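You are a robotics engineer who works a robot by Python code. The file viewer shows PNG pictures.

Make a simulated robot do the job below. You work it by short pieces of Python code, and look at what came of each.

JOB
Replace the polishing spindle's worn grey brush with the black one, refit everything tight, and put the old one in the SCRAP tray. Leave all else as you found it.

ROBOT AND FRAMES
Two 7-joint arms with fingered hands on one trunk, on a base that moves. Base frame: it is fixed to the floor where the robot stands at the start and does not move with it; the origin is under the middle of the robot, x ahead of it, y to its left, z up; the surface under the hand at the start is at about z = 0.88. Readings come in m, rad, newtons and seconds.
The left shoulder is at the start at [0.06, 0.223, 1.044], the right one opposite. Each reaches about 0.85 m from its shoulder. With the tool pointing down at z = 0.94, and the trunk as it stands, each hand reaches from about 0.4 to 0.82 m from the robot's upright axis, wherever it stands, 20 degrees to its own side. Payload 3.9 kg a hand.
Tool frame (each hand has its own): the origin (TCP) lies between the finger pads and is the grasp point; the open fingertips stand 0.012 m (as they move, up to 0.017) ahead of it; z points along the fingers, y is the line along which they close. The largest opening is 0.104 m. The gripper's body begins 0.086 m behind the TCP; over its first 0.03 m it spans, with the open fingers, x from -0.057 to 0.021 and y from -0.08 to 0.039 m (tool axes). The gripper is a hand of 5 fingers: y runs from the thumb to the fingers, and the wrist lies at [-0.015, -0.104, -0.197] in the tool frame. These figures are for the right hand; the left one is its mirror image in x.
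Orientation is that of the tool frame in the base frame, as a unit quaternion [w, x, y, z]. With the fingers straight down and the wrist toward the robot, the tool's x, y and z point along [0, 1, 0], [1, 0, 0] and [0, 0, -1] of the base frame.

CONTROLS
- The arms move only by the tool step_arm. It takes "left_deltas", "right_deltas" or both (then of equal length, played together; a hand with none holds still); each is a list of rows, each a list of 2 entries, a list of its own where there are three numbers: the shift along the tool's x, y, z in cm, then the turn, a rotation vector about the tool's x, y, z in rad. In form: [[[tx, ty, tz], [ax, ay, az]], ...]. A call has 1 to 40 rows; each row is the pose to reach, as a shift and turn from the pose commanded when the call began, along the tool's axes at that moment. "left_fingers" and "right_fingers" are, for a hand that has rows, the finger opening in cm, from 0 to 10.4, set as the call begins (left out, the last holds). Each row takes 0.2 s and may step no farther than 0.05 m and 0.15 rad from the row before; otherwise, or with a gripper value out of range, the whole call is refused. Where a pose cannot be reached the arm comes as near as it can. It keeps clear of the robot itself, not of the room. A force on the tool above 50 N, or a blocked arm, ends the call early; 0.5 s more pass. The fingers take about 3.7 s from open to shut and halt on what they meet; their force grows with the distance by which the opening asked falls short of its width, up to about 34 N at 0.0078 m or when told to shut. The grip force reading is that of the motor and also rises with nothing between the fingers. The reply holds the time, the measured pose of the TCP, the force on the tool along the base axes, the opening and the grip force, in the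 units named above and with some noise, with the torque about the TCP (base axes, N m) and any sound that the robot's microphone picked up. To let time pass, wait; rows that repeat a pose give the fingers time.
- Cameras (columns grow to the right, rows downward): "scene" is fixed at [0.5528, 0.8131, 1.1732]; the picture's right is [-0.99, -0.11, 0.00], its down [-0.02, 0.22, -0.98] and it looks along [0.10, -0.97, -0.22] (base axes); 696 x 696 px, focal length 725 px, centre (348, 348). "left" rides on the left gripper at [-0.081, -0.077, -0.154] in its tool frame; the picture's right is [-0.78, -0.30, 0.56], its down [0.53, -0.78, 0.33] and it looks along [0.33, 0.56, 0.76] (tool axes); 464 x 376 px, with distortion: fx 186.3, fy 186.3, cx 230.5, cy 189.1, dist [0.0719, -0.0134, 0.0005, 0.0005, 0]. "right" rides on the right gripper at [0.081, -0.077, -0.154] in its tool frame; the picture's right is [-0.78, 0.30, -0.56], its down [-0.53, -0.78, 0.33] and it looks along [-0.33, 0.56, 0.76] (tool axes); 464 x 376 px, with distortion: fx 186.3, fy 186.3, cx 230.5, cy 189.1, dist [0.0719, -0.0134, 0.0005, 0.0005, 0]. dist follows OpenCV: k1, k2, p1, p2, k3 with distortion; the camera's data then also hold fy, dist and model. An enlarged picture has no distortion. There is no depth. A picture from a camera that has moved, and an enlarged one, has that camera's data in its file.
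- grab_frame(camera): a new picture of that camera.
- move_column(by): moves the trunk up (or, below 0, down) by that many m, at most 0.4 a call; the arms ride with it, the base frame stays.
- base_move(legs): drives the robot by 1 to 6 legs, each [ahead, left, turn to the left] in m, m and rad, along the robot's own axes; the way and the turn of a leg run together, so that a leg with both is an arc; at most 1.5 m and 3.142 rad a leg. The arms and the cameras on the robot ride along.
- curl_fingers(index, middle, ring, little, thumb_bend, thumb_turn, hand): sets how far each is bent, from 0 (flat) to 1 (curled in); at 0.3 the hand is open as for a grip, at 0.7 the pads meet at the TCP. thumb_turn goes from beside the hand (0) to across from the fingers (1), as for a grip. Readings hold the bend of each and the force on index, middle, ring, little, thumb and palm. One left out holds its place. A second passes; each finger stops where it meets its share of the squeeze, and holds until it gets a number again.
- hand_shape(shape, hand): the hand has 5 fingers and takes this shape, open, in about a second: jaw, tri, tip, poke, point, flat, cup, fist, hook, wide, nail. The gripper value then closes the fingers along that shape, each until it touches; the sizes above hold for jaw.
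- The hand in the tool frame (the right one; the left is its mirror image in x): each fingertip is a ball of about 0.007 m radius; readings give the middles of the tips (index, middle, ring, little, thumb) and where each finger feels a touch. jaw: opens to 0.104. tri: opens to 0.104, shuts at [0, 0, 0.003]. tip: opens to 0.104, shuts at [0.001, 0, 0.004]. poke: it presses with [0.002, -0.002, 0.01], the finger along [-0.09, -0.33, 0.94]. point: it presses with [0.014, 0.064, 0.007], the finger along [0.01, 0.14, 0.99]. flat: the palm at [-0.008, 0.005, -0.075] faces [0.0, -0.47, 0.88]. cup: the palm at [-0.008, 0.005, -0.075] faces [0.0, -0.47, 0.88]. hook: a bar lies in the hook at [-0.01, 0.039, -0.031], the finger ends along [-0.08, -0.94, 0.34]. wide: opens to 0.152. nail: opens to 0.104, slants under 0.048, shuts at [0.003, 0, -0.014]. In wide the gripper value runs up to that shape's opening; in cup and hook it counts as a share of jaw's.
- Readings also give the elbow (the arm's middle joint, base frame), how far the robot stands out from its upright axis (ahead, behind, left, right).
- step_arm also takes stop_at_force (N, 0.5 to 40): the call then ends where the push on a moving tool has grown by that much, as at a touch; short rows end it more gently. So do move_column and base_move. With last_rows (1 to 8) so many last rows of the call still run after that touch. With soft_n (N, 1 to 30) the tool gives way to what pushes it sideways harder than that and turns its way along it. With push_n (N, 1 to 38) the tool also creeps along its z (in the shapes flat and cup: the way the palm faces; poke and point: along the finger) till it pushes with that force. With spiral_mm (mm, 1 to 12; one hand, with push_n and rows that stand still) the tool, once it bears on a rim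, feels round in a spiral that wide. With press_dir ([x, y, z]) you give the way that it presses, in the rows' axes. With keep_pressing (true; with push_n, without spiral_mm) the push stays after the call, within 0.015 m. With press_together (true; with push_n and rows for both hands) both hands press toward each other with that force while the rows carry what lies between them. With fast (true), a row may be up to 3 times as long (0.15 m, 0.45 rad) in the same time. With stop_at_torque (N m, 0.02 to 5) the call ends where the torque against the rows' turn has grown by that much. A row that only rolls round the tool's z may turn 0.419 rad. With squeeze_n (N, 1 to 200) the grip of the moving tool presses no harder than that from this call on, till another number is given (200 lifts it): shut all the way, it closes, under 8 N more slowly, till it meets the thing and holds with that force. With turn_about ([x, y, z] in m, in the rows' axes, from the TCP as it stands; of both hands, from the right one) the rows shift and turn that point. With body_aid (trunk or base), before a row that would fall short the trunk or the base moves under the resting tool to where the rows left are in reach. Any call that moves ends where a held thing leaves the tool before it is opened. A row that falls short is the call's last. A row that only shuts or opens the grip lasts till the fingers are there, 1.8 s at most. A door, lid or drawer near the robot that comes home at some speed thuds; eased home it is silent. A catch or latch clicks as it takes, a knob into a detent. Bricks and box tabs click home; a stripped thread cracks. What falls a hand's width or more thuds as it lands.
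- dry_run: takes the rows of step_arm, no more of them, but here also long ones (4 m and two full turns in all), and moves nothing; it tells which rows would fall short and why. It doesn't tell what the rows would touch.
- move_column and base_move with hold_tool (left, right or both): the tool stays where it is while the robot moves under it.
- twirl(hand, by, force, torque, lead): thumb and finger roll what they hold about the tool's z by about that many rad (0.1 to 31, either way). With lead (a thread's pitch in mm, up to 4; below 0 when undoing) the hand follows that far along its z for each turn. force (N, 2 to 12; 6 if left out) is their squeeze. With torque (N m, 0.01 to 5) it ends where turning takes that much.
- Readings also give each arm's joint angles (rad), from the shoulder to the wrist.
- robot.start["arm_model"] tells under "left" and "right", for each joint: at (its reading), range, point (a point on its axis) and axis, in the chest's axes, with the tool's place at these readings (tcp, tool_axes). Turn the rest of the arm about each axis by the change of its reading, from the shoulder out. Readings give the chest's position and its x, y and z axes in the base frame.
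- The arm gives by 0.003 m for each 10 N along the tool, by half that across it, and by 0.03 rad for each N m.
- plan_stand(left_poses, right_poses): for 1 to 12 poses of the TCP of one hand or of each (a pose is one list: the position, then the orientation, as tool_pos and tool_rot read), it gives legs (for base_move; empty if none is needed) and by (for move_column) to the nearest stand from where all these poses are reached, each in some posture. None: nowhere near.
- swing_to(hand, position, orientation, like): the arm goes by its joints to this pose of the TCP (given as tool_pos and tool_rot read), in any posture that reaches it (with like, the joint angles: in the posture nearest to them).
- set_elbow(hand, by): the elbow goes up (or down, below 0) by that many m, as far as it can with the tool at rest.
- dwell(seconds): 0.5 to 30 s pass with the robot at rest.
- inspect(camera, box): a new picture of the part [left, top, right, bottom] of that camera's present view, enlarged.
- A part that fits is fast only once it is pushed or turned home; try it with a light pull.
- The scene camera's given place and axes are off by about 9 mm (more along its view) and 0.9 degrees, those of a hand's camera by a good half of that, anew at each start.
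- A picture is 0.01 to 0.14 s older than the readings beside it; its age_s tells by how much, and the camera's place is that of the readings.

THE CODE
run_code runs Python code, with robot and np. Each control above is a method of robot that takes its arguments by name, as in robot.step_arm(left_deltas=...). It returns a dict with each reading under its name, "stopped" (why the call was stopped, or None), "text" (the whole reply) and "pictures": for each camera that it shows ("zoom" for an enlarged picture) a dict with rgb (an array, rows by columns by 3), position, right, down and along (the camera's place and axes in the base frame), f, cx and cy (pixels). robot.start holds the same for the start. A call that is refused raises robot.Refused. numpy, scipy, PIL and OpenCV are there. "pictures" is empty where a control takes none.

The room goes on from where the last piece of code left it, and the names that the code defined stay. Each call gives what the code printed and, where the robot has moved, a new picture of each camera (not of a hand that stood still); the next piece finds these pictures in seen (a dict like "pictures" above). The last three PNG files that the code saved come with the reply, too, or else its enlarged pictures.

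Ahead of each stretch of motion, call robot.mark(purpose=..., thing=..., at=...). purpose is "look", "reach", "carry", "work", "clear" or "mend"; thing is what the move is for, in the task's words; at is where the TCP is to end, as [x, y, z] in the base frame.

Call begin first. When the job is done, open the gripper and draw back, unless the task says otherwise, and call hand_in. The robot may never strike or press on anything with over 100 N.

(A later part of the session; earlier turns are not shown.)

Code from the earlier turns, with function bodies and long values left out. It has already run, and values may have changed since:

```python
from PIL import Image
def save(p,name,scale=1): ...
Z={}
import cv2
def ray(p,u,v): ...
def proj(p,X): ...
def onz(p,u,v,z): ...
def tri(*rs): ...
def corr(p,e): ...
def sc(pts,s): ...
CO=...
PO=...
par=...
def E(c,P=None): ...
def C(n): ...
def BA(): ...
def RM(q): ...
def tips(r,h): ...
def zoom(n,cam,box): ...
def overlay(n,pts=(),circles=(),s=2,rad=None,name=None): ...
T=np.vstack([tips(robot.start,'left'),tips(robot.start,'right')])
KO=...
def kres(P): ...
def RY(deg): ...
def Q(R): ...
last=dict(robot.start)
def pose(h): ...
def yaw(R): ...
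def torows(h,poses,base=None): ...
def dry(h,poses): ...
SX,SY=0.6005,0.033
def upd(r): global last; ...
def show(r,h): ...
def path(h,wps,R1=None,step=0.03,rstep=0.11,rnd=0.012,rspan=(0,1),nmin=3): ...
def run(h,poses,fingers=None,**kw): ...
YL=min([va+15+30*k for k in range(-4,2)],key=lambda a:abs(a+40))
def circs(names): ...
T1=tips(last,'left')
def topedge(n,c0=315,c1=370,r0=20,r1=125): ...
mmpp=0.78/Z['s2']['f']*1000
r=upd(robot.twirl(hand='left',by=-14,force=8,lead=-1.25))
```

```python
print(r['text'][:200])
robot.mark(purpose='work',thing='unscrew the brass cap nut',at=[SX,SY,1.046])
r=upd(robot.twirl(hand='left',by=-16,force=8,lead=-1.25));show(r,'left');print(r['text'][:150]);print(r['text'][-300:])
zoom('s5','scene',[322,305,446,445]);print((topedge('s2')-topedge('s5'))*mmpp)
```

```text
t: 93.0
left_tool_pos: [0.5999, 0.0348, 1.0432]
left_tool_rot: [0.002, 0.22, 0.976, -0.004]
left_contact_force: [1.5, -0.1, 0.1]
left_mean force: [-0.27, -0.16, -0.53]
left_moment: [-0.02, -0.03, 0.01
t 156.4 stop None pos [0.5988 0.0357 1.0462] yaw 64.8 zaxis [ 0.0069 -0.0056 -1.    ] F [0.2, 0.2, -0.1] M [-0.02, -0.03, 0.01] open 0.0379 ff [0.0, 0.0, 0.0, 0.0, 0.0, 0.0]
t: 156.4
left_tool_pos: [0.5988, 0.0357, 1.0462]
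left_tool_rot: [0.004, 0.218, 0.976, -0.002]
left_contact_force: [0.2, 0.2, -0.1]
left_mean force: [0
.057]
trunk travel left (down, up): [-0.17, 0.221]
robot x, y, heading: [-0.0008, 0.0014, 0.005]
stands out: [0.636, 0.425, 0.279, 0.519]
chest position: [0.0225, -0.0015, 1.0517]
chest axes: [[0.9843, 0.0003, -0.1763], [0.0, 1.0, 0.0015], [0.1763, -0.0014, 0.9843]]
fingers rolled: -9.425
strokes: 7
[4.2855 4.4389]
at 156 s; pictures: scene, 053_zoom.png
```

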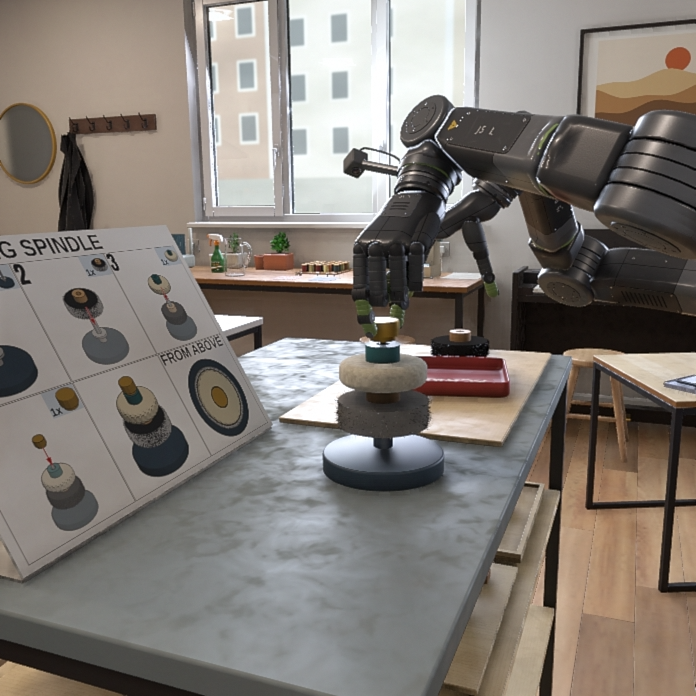

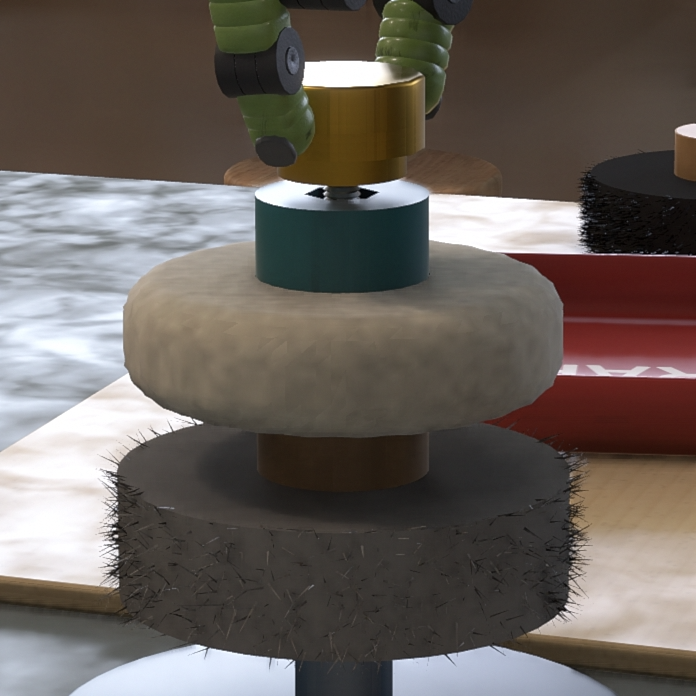

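```python
robot.mark(purpose='work',thing='unscrew the brass cap nut',at=[SX,SY,1.047])
r=run('left',path('left',[[SX+0.0003,SY+0.0002,1.0435]],RY(-25),rstep=0.145),fingers=4.3)
r=upd(robot.twirl(hand='left',by=-16,force=8,lead=-1.25));show(r,'left');print(r['text'][:150]);print(r['text'][-300:])
zoom('s6','scene',[322,305,446,445]);print((topedge('s2')-topedge('s6'))*mmpp)
```

```text
t 159.5 stop None pos [0.6017 0.0319 1.042 ] yaw -24.7 zaxis [-0.0011  0.0017 -1.    ] F [0.3, -0.2, -0.3] M [0.02, -0.01, -0.01] open 0.0413 ff [0.0, 0.0, 0.1, 0.0, 0.1, 0.1]
t 229.3 stop None pos [0.5944 0.0318 1.045 ] yaw 5.7 zaxis [ 0.0137  0.0092 -0.9999] F [0.7, -0.4, -1.2] M [0.0, -0.01, -0.03] open 0.0422 ff [0.9, 0.0, 0.0, 0.0, 0.0, 0.0]
t: 229.3
left_tool_pos: [0.5944, 0.0318, 1.045]
left_tool_rot: [0.002, 0.671, 0.741, 0.008]
left_contact_force: [0.7, -0.4, -1.2]
left_mean force: [0.
71, 1.0577]
trunk travel left (down, up): [-0.172, 0.22]
robot x, y, heading: [-0.0008, 0.0014, 0.005]
stands out: [0.647, 0.424, 0.362, 0.52]
chest position: [0.023, -0.0005, 1.0534]
chest axes: [[0.9847, 0.0002, -0.174], [0.0, 1.0, 0.001], [0.174, -0.001, 0.9847]]
fingers rolled: -6.685
strokes: 9
[4.8586 4.9898]
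at 229 s; pictures: scene, left, 057_zoom.png
```

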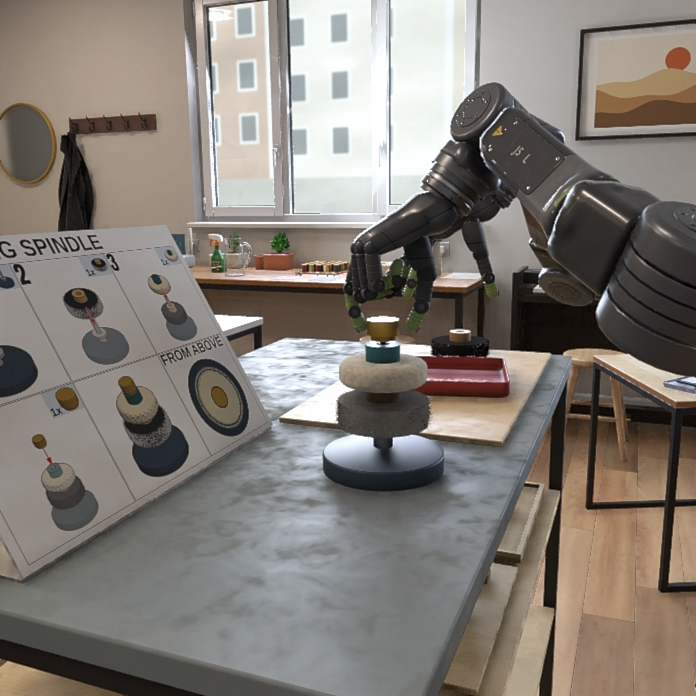

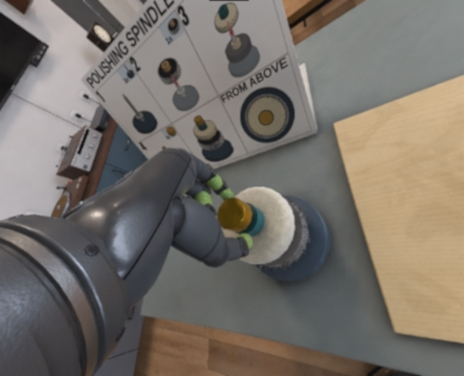

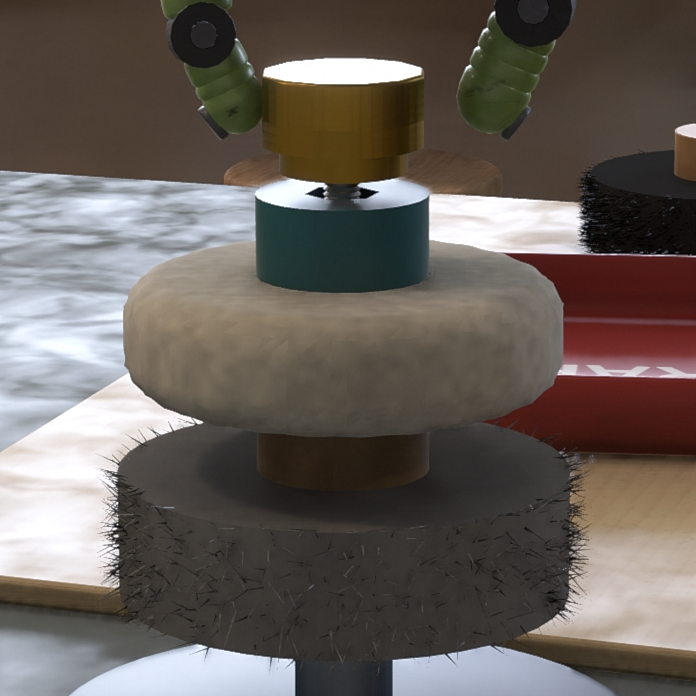

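```python
print(r['text'])
zoom('l4','left',[200,175,285,255]);overlay('l4',[],[(par['sx'],par['sy'],par['z_captop']+0.0049,par['r_cap'])]+circs(['tealbot','tealtop']))
zoom('b2','scene',[300,300,520,500])
def shift(a,b,box):
    x0,y0,x1,y1=box
    A=cv2.cvtColor(Z[a]['rgb'],cv2.COLOR_RGB2GRAY).astype(np.float32)[y0:y1,x0:x1];B=cv2.cvtColor(Z[b]['rgb'],cv2.COLOR_RGB2GRAY).astype(np.float32)[y0:y1,x0:x1]
    W=np.eye(2,3,dtype=np.float32)
    try: cc,W=cv2.findTransformECC(A,B,W,cv2.MOTION_TRANSLATION,(3,100,1e-6),None,5)
    except cv2.error: return None
    return W[:,2],cc
print('base',shift('b','b2',[60,500,170,640]),shift('b','b2',[360,500,470,640]),'post',shift('b','b2',[220,475,310,510]),'grey',shift('b','b2',[200,390,330,460]),'white',shift('b','b2',[200,250,330,315]))
overlay('b2',[],circs(['basebot','greytop','tealtop']),s=1.5)
```

```text
t: 229.3
left_tool_pos: [0.5944, 0.0318, 1.045]
left_tool_rot: [0.002, 0.671, 0.741, 0.008]
left_contact_force: [0.7, -0.4, -1.2]
left_mean force: [0.09, -0.13, -0.12]
left_moment: [0.0, -0.01, -0.03]
left_opening: 0.0422
left_grasp_force: 0.2
left_shape: tip
left_bend: [0.53, 0.95, 0.98, 0.98, 0.54, 1.0]
left_finger forces: [0.9, 0.0, 0.0, 0.0, 0.0, 0.0]
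left_fingertips: [[0.0005, 0.029, 0.0037], [0.009, -0.003, -0.0514], [0.0254, -0.0061, -0.0601], [0.0368, -0.0072, -0.064], [0.0003, -0.0269, 0.0034]]
left_touch: [[-0.0001, 0.0231, 0.0045], -, -, -, -]
left_joint angles: [1.936, 0.257, -1.211, 1.426, 1.052, -1.772, 1.121]
left_elbow: [0.3725, 0.2861, 1.116]
right_tool_pos: [0.5217, -0.2157, 1.0476]
right_tool_rot: [-0.001, 0.707, 0.707, 0.0]
right_contact_force: [-0.4, -0.1, -0.3]
right_mean force: [0.1, -0.08, -0.16]
right_moment: [0.0, 0.01, 0.04]
right_opening: 0.1037
right_grasp_force: 0.1
right_shape: jaw
right_bend: [0.3, 0.3, 0.3, 0.3, 0.3, 0.97]
right_finger forces: [0.1, 0.1, 0.1, 0.1, 0.1, 0.0]
right_fingertips: [[0.0062, 0.0578, 0.0027], [-0.0113, 0.0587, 0.0039], [-0.028, 0.059, -0.0002], [-0.0433, 0.0575, -0.019], [0.0002, -0.0593, 0.0015]]
right_joint angles: [1.731, 0.764, -0.866, 1.866, -1.967, 1.887, -2.272]
right_elbow: [0.305, -0.4371, 1.0577]
trunk travel left (down, up): [-0.172, 0.22]
robot x, y, heading: [-0.0008, 0.0014, 0.005]
stands out: [0.647, 0.424, 0.362, 0.52]
chest position: [0.023, -0.0005, 1.0534]
chest axes: [[0.9847, 0.0002, -0.174], [0.0, 1.0, 0.001], [0.174, -0.001, 0.9847]]
fingers rolled: -6.685
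strokes: 9
base (array([0.0215, 0.076 ], dtype=float32), 0.9997256341834457) (array([-0.0507,  0.2591], dtype=float32), 0.9981290233820969) post (array([ 0.0247, -0.0256], dtype=float32), 0.9998613798231547) grey (array([ 0.3497, -0.1903], dtype=float32), 0.6647495673089643) white (array([ 1.3193, -0.1527], dtype=float32), 0.9569331986604502)
at 229 s; pictures: l4.png, b2.png
```

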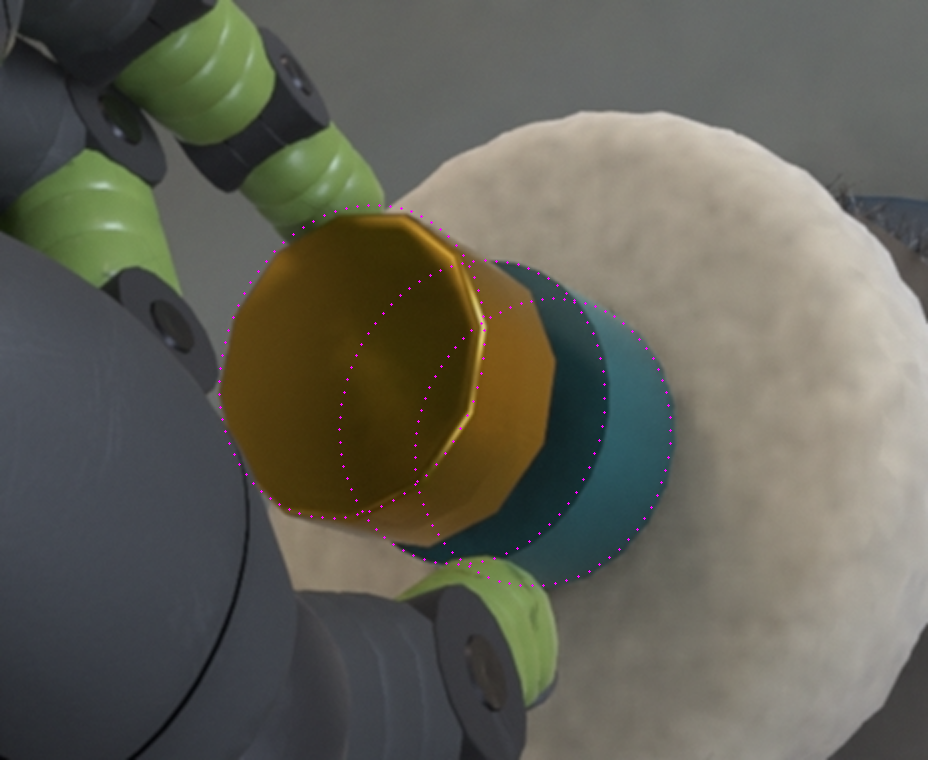

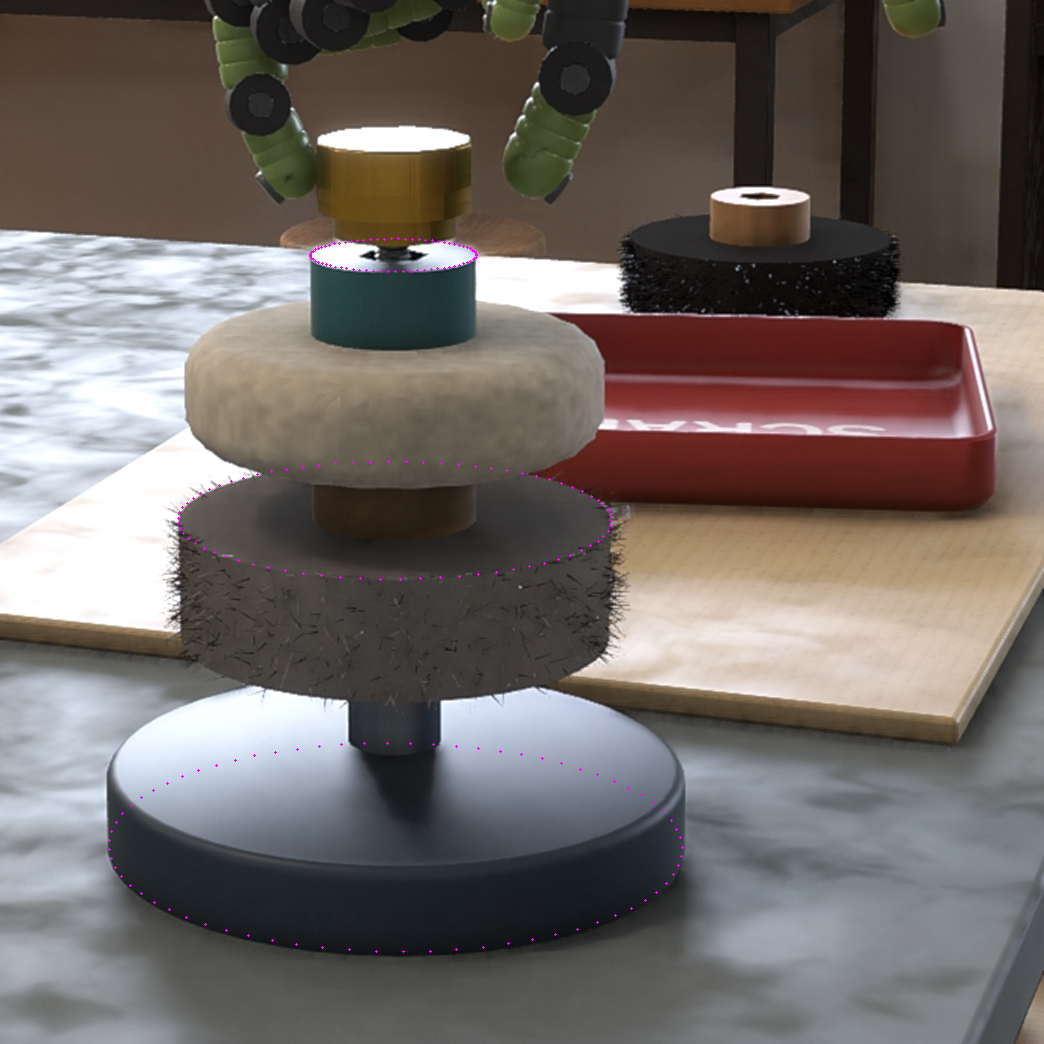

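```python
def polyangle(n,pts,s,z,k,c=None):
    V=np.array([onz(C(n),*q,z) for q in sc(pts,s)])[:,:2]
    if c is None:
        A=np.c_[2*V,np.ones(len(V))];x=np.linalg.lstsq(A,(V**2).sum(1),rcond=None)[0];c=x[:2]
    D=V-c;a=np.arctan2(D[:,1],D[:,0])
    return c,np.linalg.norm(D,axis=1),np.degrees(np.angle(np.exp(1j*k*a).mean()))/k,np.degrees(a)%(360/k)
c,rr,va,al=polyangle('l4',[(343,214),(405,212),(459,256),(484,326),(470,415),(424,480),(357,517),(287,513),(221,394)],2,par['z_captop']+0.0049,12)
print(c,rr,va,al)
YL=min([va+15+30*k for k in range(-4,2)],key=lambda a:abs(a+25));print(YL)
robot.mark(purpose='work',thing='take the brass cap nut off',at=[SX,SY,1.05])
r=run('left',path('left',[[SX-0.0003,SY,1.0442]],RY(YL),rspan=(0.2,1)),fingers=5.0)
```

```text
[0.5998 0.0332] [0.0177 0.0179 0.0176 0.0178 0.0179 0.0177 0.0176 0.0179 0.0177] -11.88586330484082 [16.6874 18.6635 17.3344 17.9269 16.5732 19.0364 19.5011 18.7836 18.4985]
-26.885863304840818
t 231.8 stop None pos [0.601  0.0339 1.0453] yaw -26.7 zaxis [ 0.0011 -0.0017 -1.    ] F [0.4, -0.7, 0.2] M [-0.04, 0.01, 0.02] open 0.0503 ff [0.1, 0.0, 0.0, 0.0, 0.0, 0.0]
at 232 s; pictures: scene, left
```

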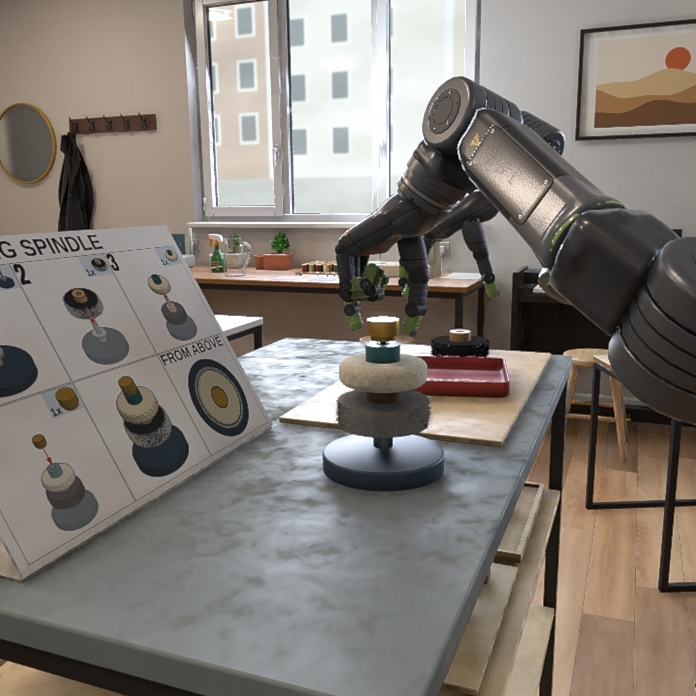

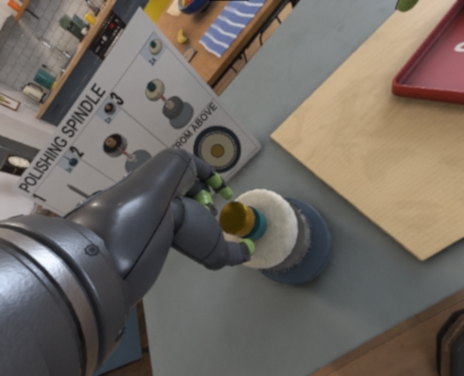

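```python
G=(np.array([SX-0.0003,SY+0.0002,1.0445]),RY(YL))
r=run('left',[G]*5,fingers=0,squeeze_n=10)
print(r['left_fingertips'],r.get('left_touch'))
NUTGRIP=pose('left')
p,R=pose('left')
r=run('left',[(p+[0,0,0.001*k],R) for k in (1,2,3,4,5,6)],stop_at_force=4)
print(r['left_fingertips'],r.get('left_touch'))
zoom('s7','scene',[322,305,446,445]);print((topedge('s2')-topedge('s7'))*mmpp)
```

```text
t 233.3 stop None pos [0.5991 0.0324 1.0438] yaw -27.2 zaxis [ 0.001  -0.0017 -1.    ] F [1.5, -0.8, 0.5] M [-0.03, 0.0, 0.0] open 0.0321 ff [8.5, 0.0, 0.0, 0.0, 6.9, 0.0]
[[-0.0003, 0.0226, 0.0035], [0.0077, -0.0028, -0.0509], [0.0249, -0.0072, -0.0574], [0.0363, -0.0083, -0.0639], [-0.0009, -0.024, 0.0026]] [[0.0003, 0.0179, 0.0042], None, None, None, [0.0, -0.0175, 0.0035]]
t 234.6 stop None pos [0.597  0.0319 1.0498] yaw -27.2 zaxis [ 0.001  -0.0017 -1.    ] F [0.2, 0.2, -1.2] M [-0.01, 0.0, 0.01] open 0.0307 ff [9.3, 0.1, 0.0, 0.0, 9.3, 0.0]
[[-0.0003, 0.0226, 0.0035], [0.0083, -0.0018, -0.0591], [0.0256, -0.0052, -0.0654], [0.0367, -0.0062, -0.0714], [-0.0002, -0.0243, 0.003]] [[0.0003, 0.0172, 0.0035], None, None, None, [-0.0007, -0.0182, 0.0032]]
[10.0255 10.1988]
at 235 s; pictures: scene, left, 065_zoom.png
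```

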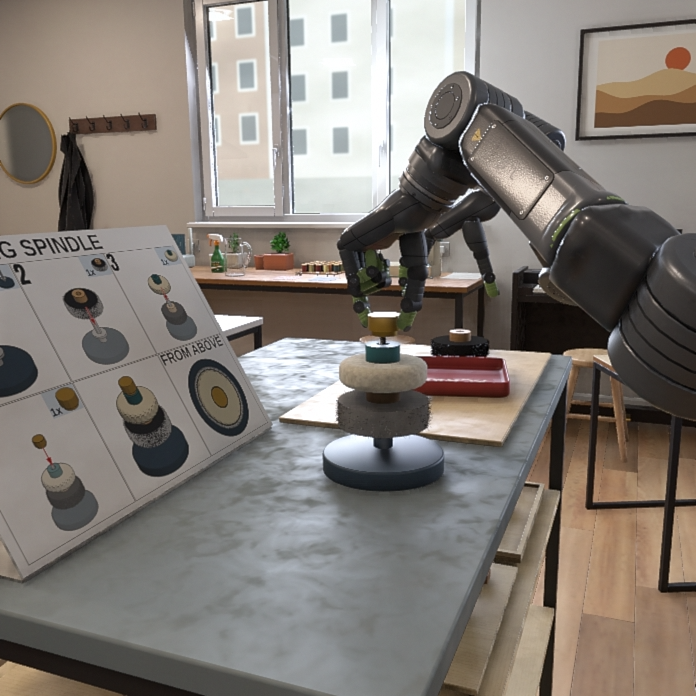

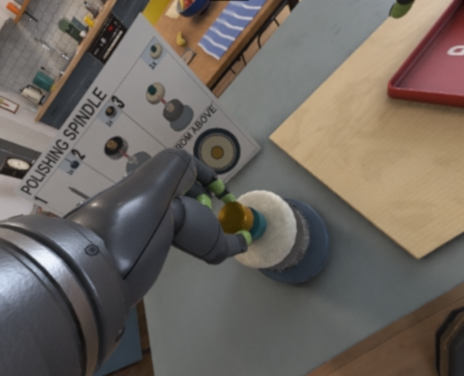

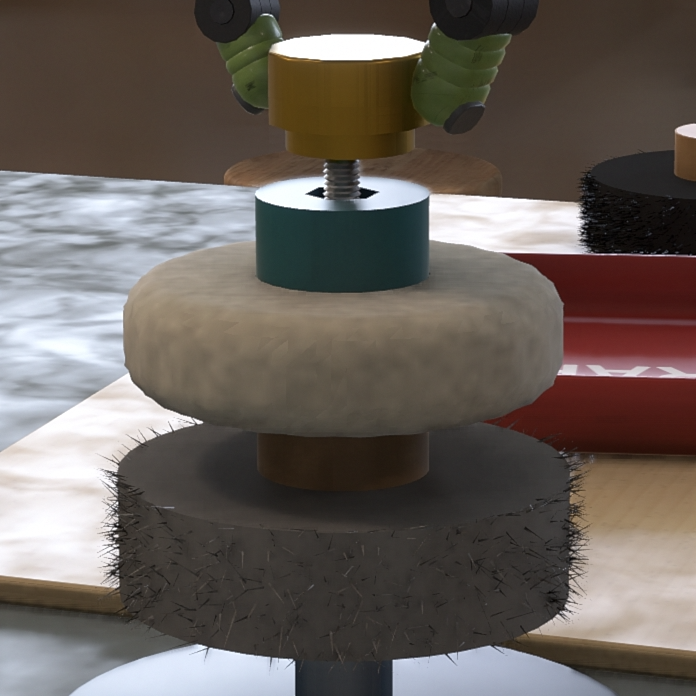

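```python
LW=np.array([0.49,0.25,1.10])
robot.mark(purpose='carry',thing='brass cap nut, held aside',at=list(LW))
p,R=pose('left')
r=run('left',path('left',[p+[0.001,0,0.04],LW],RY(-35),rspan=(0.2,1),rnd=0.008))
YR=20
robot.mark(purpose='reach',thing='white wheel by its teal hub',at=[SX,SY,1.018])
r=upd(robot.hand_shape(shape='tri',hand='right'))
P=path('right',[[0.57,-0.07,1.075],[SX,SY-0.003,1.075],[SX,SY,1.05]],RY(YR))
print(dry('right',P))
r=run('right',P,fingers=6.0);print(r['right_fingertips'],r['right_joint angles'])
zoom('r1','right',[170,165,260,255]);overlay('r1',tips(last,'right')[[0,1,4]],circs(['tealtop','tealbot']),rad=.007)
zoom('s8','scene',[325,275,445,395]);overlay('s8',tips(last,'right')[[0,1,4]],circs(['tealtop']),s=1.5,rad=.007)
```

```text
t 238.3 stop None pos [0.4911 0.2518 1.0995] yaw -34.8 zaxis [-0.0053 -0.0028 -1.    ] F [0.2, -0.6, -2.0] M [0.04, -0.01, -0.02] open 0.0298 ff [8.9, 0.0, 0.1, 0.1, 8.9, 0.0]
every row is in reach
right fingertips at the last pose, as now bent (base frame): [[0.65, 0.06, 1.048], [0.657, 0.045, 1.047], [0.6, 0.007, 1.103], [0.602, -0.004, 1.106], [0.543, 0.013, 1.049]]
t 243.0 stop None pos [0.5979 0.0332 1.0514] yaw 20.0 zaxis [-0.0044  0.0007 -1.    ] F [-0.3, 0.2, 0.2] M [0.02, 0.0, 0.0] open 0.0591 ff [0.1, 0.0, 0.0, 0.0, 0.0, 0.0]
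[[0.0089, 0.0369, 0.0044], [-0.0089, 0.0368, 0.0035], [-0.0253, -0.0074, -0.0555], [-0.0359, -0.008, -0.0614], [-0.0004, -0.0384, 0.0029]] [1.916, 0.161, -1.145, 1.283, -1.983, 1.576, -2.431]
at 243 s; pictures: scene, right, left, r1.png, s8.png
```

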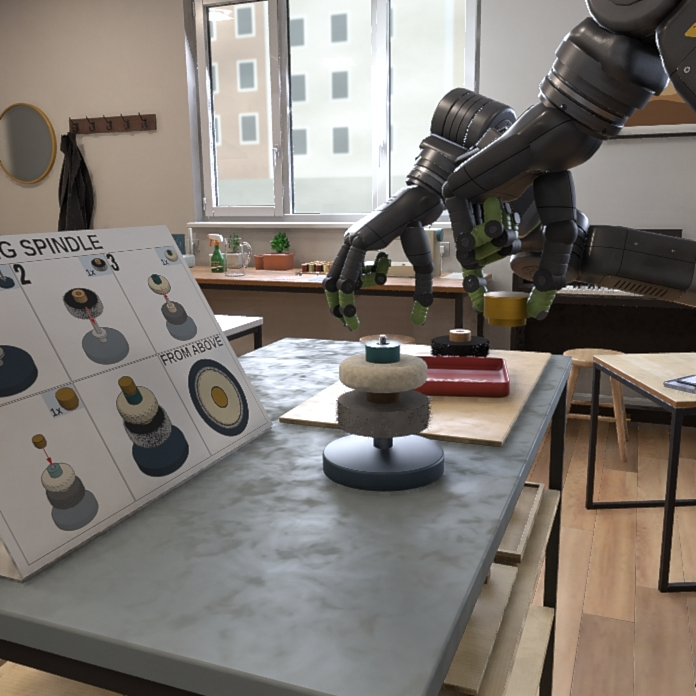

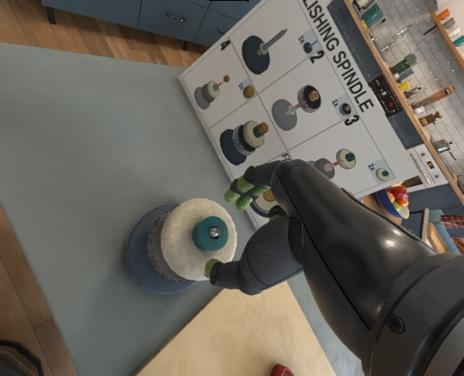

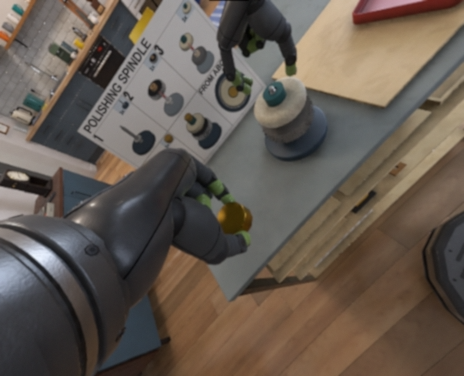

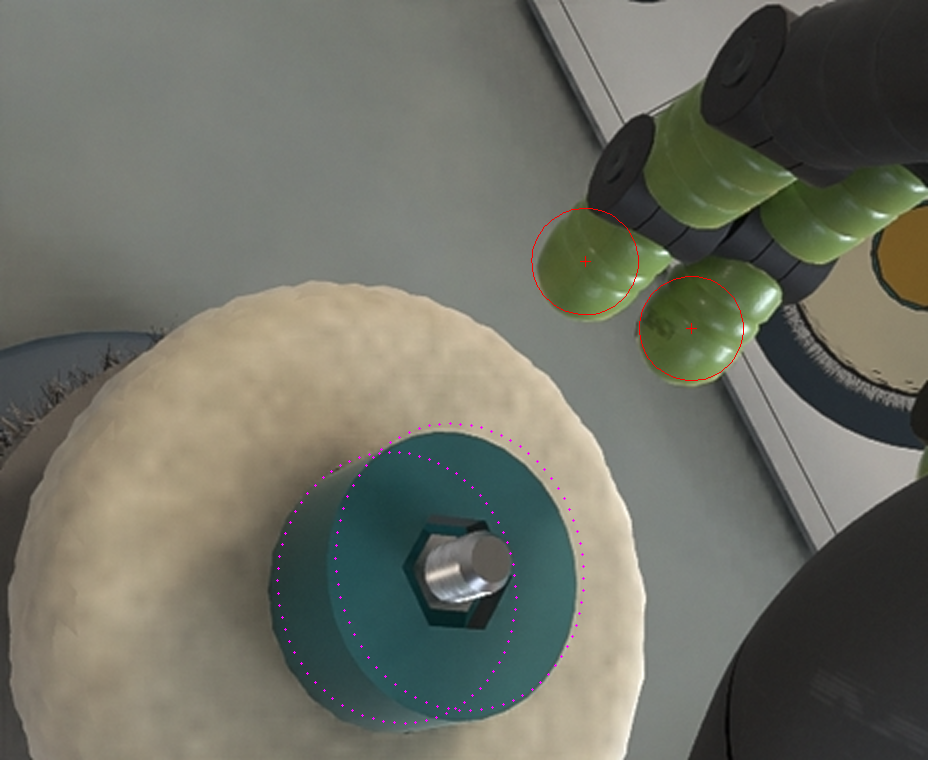

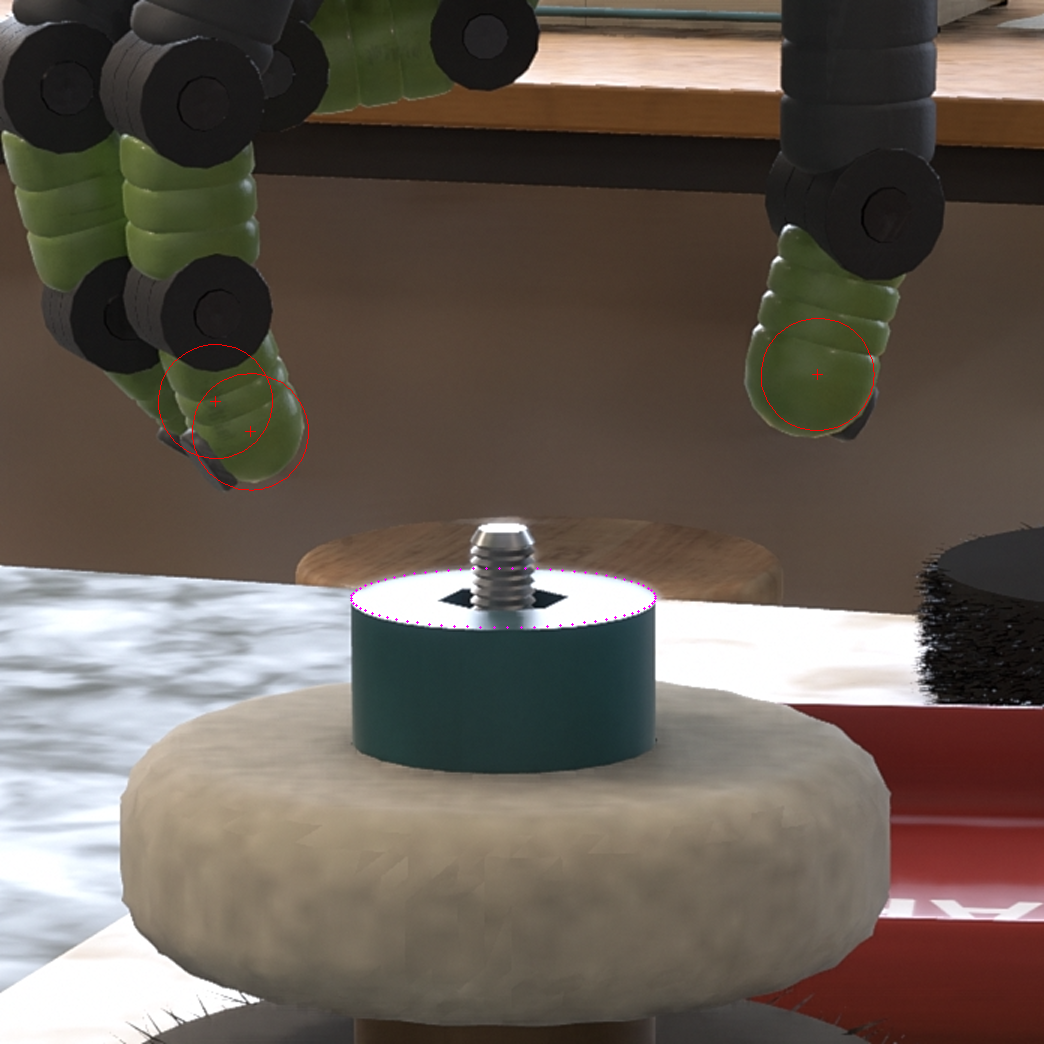

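```python
CO+= [('r1','tealtop',sc([(440,431),(500,449),(553,510),(577,600),(558,672),(460,720),(385,692),(342,630),(328,560),(345,488),(385,447)],2)),
('r1','tealbot',sc([(269,610),(285,530),(300,685),(400,732)],2)),
('l1','captop',sc([(392,260),(445,261),(488,291),(510,341),(505,400),(476,453),(426,484),(371,486),(326,455),(306,399),(313,338),(346,288)],2)),
('l1','tealbot',sc([(619,405),(598,478),(520,523),(600,345)],2)),
('l2','basebot',sc([(472,570),(440,670),(320,728),(230,708)],2))]
PO+=[('l2','bfl',sc((186,155),2)),('l2','bnl',sc((787,565),2)),('l2','sign',sc((159,200),2))]
T2=tips(last,'right')
KO+=[('r1',T2[0],sc((589,270),2)),('r1',T2[1],sc((690,333),2)),('s8',T2[0],sc((249,427),1.5)),('s8',T2[4],sc((813,372),1.5)),('s1',T1[0],sc((287,293),1.5)),('s1',T1[4],sc((750,336),1.5)),('l1',T1[0],sc((254,140),2))]
KO=[k for k in KO if not (k[0] in 'qr' and (np.allclose(k[1],T[4]) or np.allclose(k[1],T[9])))]
res,s,sd=BA();res(s.x,True);print(np.round(kres(par)*1.2,1))
print({k:round(float(par[k]),4) for k in list(par)[:30]})
print(polyangle('r1',[(428,514),(485,519),(514,575),(487,629),(428,626),(402,567)],2,par['z_tealtop'],6))
zoom('r2','right',[195,215,235,255]);save(Z['r2'],'r2.png',2)
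zoom('l5','left',[195,180,275,260]);save(Z['l5'],'l5.png',2)
```

```text
c captop [ 0.7 -0.2 -0.2 -0.2 -1.2 -0.5]
c tealtop [0.4 0.9 0.6]
c tealbot [-0.8 -1.  -0. ]
c greytop [ 0.1 -0.9  0.6  0.3 -0.2]
c greybot [ 0.5 -0.1 -2. ]
b basebot [ 2.2  0.4 -1.2 -0.4  0.6]
o captop [ 0.3  0.2 -0.3  0.2 -0.9 -0.9  1.6  2.3  0.1 -0.7 -0.6 -0.9]
o tealtop [ 0.1  0.3  0.  -0.5 -2.4 -1.6 -0.5]
o tealbot [-0.   0.   0.4 -0.2  0.5]
e greybot [0.9 1.6 2.  1.3]
e basebot [-0.7 -1.9 -4.6 -4.5  0.4]
j tealbot [-0.7  0.2 -0. ]
j tealtop [-0.1 -0.4  1.8]
j greytop [-0.2 -1.9 -0.4]
j greybot [ 0.7 -0.2  0.7]
j basebot [-0.3  1.   0.7 -0. ]
r1 tealtop [ 0.3 -1.2 -2.8  0.4  3.2 -0.2 -0.2 -1.1 -0.2  1.5  1. ]
r1 tealbot [ 0.9 -1.3  0.8  0.2]
l1 captop [-0.1 -0.1  0.4  0.6 -0.2 -0.1 -0.7  0.7  1.4  0.3  0.2 -0.5]
l1 tealbot [ 0.7  0.2 -0.8  1.3]
l2 basebot [0.6 0.9 0.5 3.7]
a bfl [-0.8  0.3]
e bfl [0.2 0.1]
j bfl [0.6 0.6]
k bnl [-0.1 -0.3]
R0 bnl [-0.9 -0.4]
a sign [ 0.7 -0.6]
o sign [-0.6  0.3]
j sign [1.4 0.8]
o signc [-0.3  0.3]
j signc [0.7 0.4]
a signc [ 0.2 -0.6]
o signk [-0.3 -0.3]
j signk [-0.5  0.9]
d signl [0.1 0.2]
a signl [-0.1 -0.1]
l2 bfl [0.5 1.6]
l2 bnl [ 0.2 -0.4]
l2 sign [0.  0.1]
[ 1.1 -1.3 -0.2 -0.4 -0.3 -0.2  0.3 -0.3 -0.2 -0.8 -0.7  0.1 -0.7  0.1
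 -0.3  0.7  0.2  1.1  0.3  1.4 -0.8 -0.7 -0.1 -0.1 -0.7  0.2 -0.2 -0.1
 -0.6  1.2 -1.1  0.1 -0.3  0.4]
{'sx': 0.5996, 'sy': 0.033, 'z_captop': 1.0437, 'r_cap': 0.0179, 'z_tealtop': 1.0223, 'z_tealbot': 1.0041, 'r_hub': 0.0189, 'z_greytop': 0.9607, 'z_greybot': 0.9329, 'r_grey': 0.0498, 'z_basebot': 0.8823, 'r_base': 0.0675, 'scene0': 0.0006, 'scene1': -0.0059, 'scene2': 0.014, 'scene3': 0.0159, 'scene4': -0.001, 'scene5': 0.0118, 'left0': -0.0052, 'left1': 0.004, 'left2': -0.0114, 'left3': -0.0054, 'left4': 0.009, 'left5': 0.0002, 'right0': 0.0015, 'right1': -0.005, 'right2': 0.0007, 'right3': 0.0009, 'right4': 0.0034, 'right5': -0.0009}
(array([0.5996, 0.033 ]), array([0.0086, 0.0084, 0.0086, 0.0084, 0.0086, 0.0084]), np.float64(13.437085952425912), array([15.6997, 13.7024, 13.5814, 13.7244, 11.0967, 12.8153]))
at 243 s; pictures: r2.png, l5.png
```

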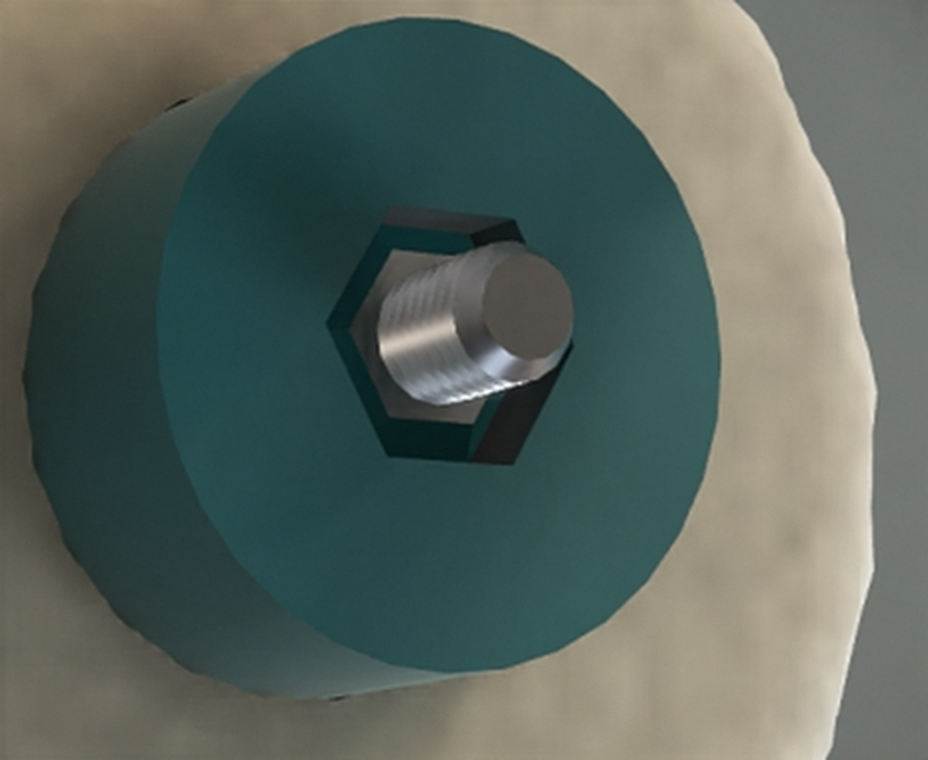

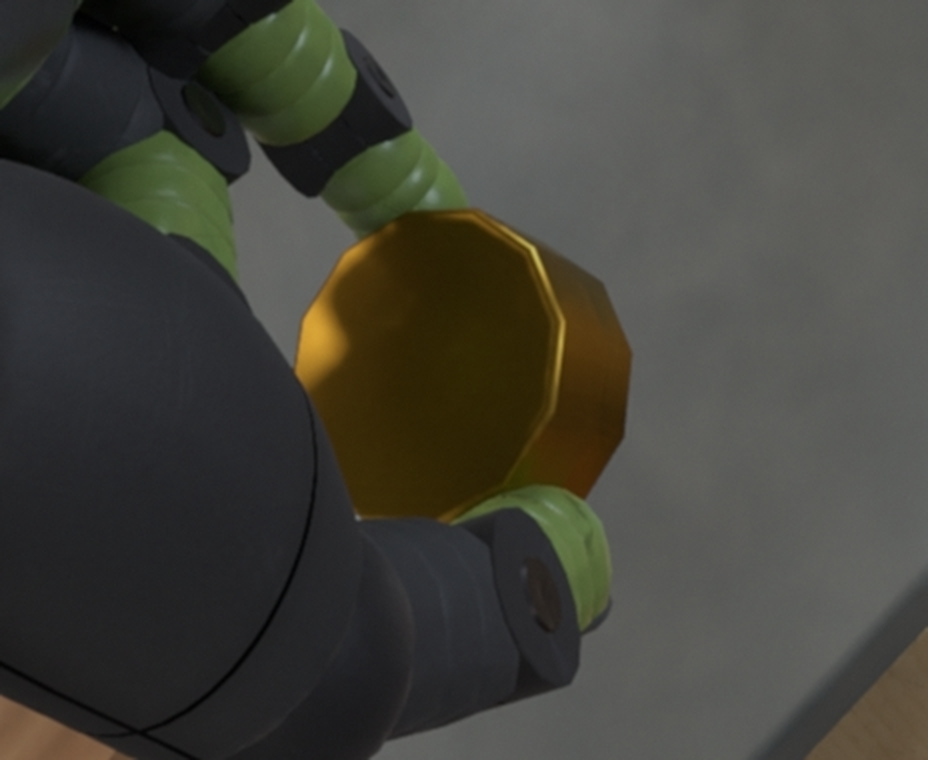

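```python
print(polyangle('r2',[(389,205),(515,218),(574,346),(514,465),(388,456),(326,324)],2,par['z_tealtop'],6))
print(polyangle('r2',[(391,249),(349,327),(390,417),(474,424)],2,par['z_tealtop']-0.003,6))
SX,SY=par['sx'],par['sy']
robot.mark(purpose='reach',thing='white wheel by its teal hub',at=[SX,SY,1.018])
r=run('right',path('right',[[SX,SY,1.018]],RY(YR),step=0.015),fingers=5.0)
G=(np.array([SX,SY,1.0178]),RY(YR))
p,R=pose('right');G2=((G[0]+p)/2,G[1])
r=run('right',[G2]*7,fingers=0,squeeze_n=16)
print(r['right_fingertips'],r.get('right_touch'),r.get('right_mean force'))
zoom('s9','scene',[322,305,446,445])
```

```text
(array([0.5995, 0.033 ]), array([0.0084, 0.0083, 0.0083, 0.0084, 0.0083, 0.0083]), np.float64(12.549688975166683), array([13.6874, 12.0919, 11.7848, 12.3571, 12.5284, 12.8503]))
(array([0.6001, 0.0329]), array([0.0057, 0.0057, 0.0057, 0.0057]), np.float64(12.32634568250648), array([14.0322, 11.7995, 12.1218, 11.359 ]))
t 244.3 stop None pos [0.601  0.0314 1.0176] yaw 20.0 zaxis [ 0.0044 -0.0007 -1.    ] F [0.3, 0.2, -0.7] M [0.0, 0.0, -0.02] open 0.0498 ff [0.0, 0.0, 0.0, 0.0, 0.0, 0.0]
t 246.1 stop None pos [0.5988 0.0332 1.0172] yaw 20.0 zaxis [ 0.0044 -0.0007 -1.    ] F [-0.7, 1.1, -0.3] M [-0.01, 0.01, 0.02] open 0.0301 ff [7.0, 6.8, 0.0, 0.0, 14.6, 0.0]
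[[0.0094, 0.0214, 0.0039], [-0.0093, 0.021, 0.0027], [-0.0252, -0.0075, -0.0614], [-0.0367, -0.0073, -0.0679], [0.0006, -0.0232, 0.0031]] [[0.0061, 0.0182, 0.0035], [-0.0082, 0.0172, 0.003], None, None, [0.0014, -0.0184, 0.0022]] [0.01, 0.21, 0.15]
at 246 s; pictures: scene, right, 078_zoom.png
```

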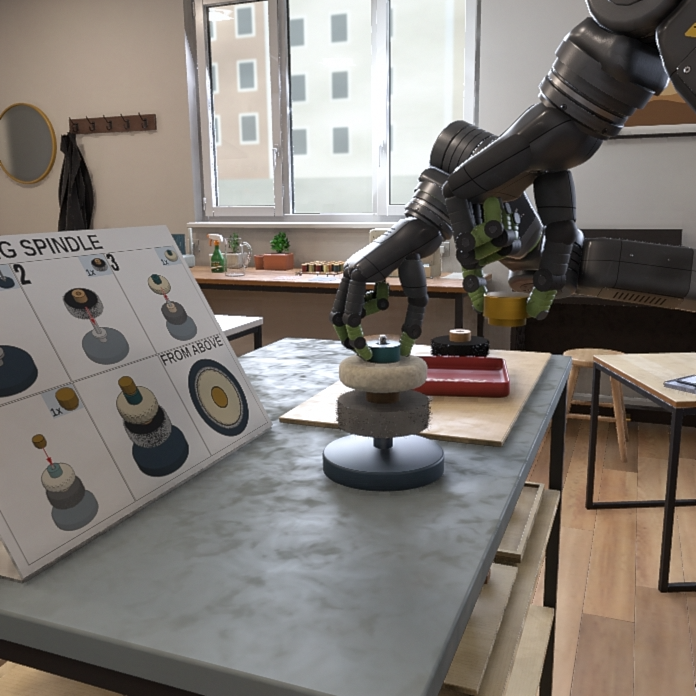

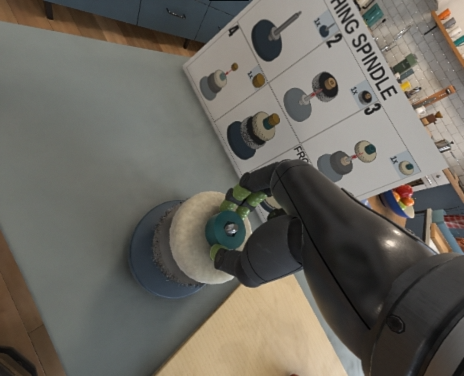

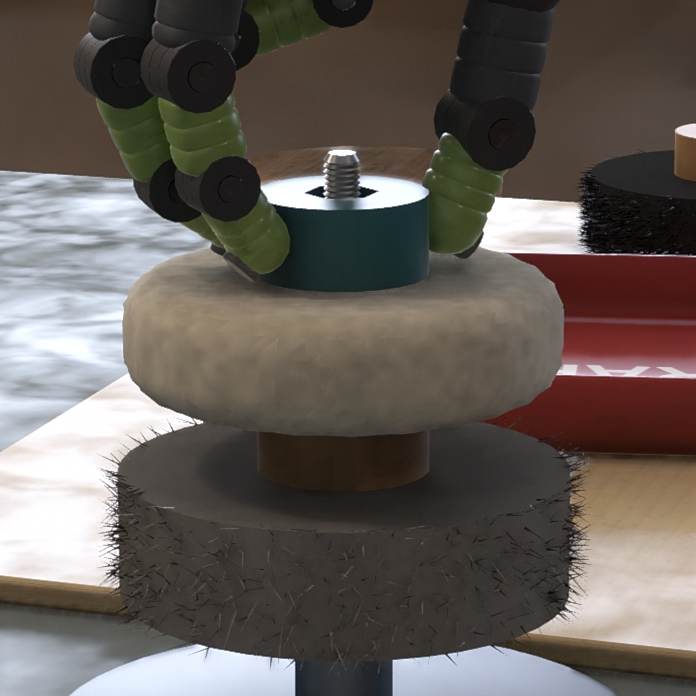

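```python
zoom('r3','right',[203,205,253,255]);WG=pose('right')
robot.mark(purpose='carry',thing='white wheel, off the shaft',at=[SX,SY,1.085])
p,R=pose('right')
r=run('right',[(np.array([p[0]+0.0005,p[1],z]),R) for z in np.linspace(p[2],1.085,14)[1:]],stop_at_force=9)
zoom('s10','scene',[312,265,457,445]);zoom('r4','right',[203,205,253,255])
Image.fromarray(np.hstack([Z['r3']['rgb'],Z['r4']['rgb']])).resize((1856,760),Image.LANCZOS).save('cmp.png');save(Z['s10'],'s10.png',1.5)
```

```text
t 249.4 stop None pos [0.6    0.0339 1.0863] yaw 20.0 zaxis [ 0.0044 -0.0007 -1.    ] F [0.5, -0.1, -1.0] M [0.02, 0.03, -0.03] open 0.0293 ff [8.1, 8.3, 0.0, 0.0, 14.8, 0.0]
at 249 s; pictures: scene, right, cmp.png, s10.png
```

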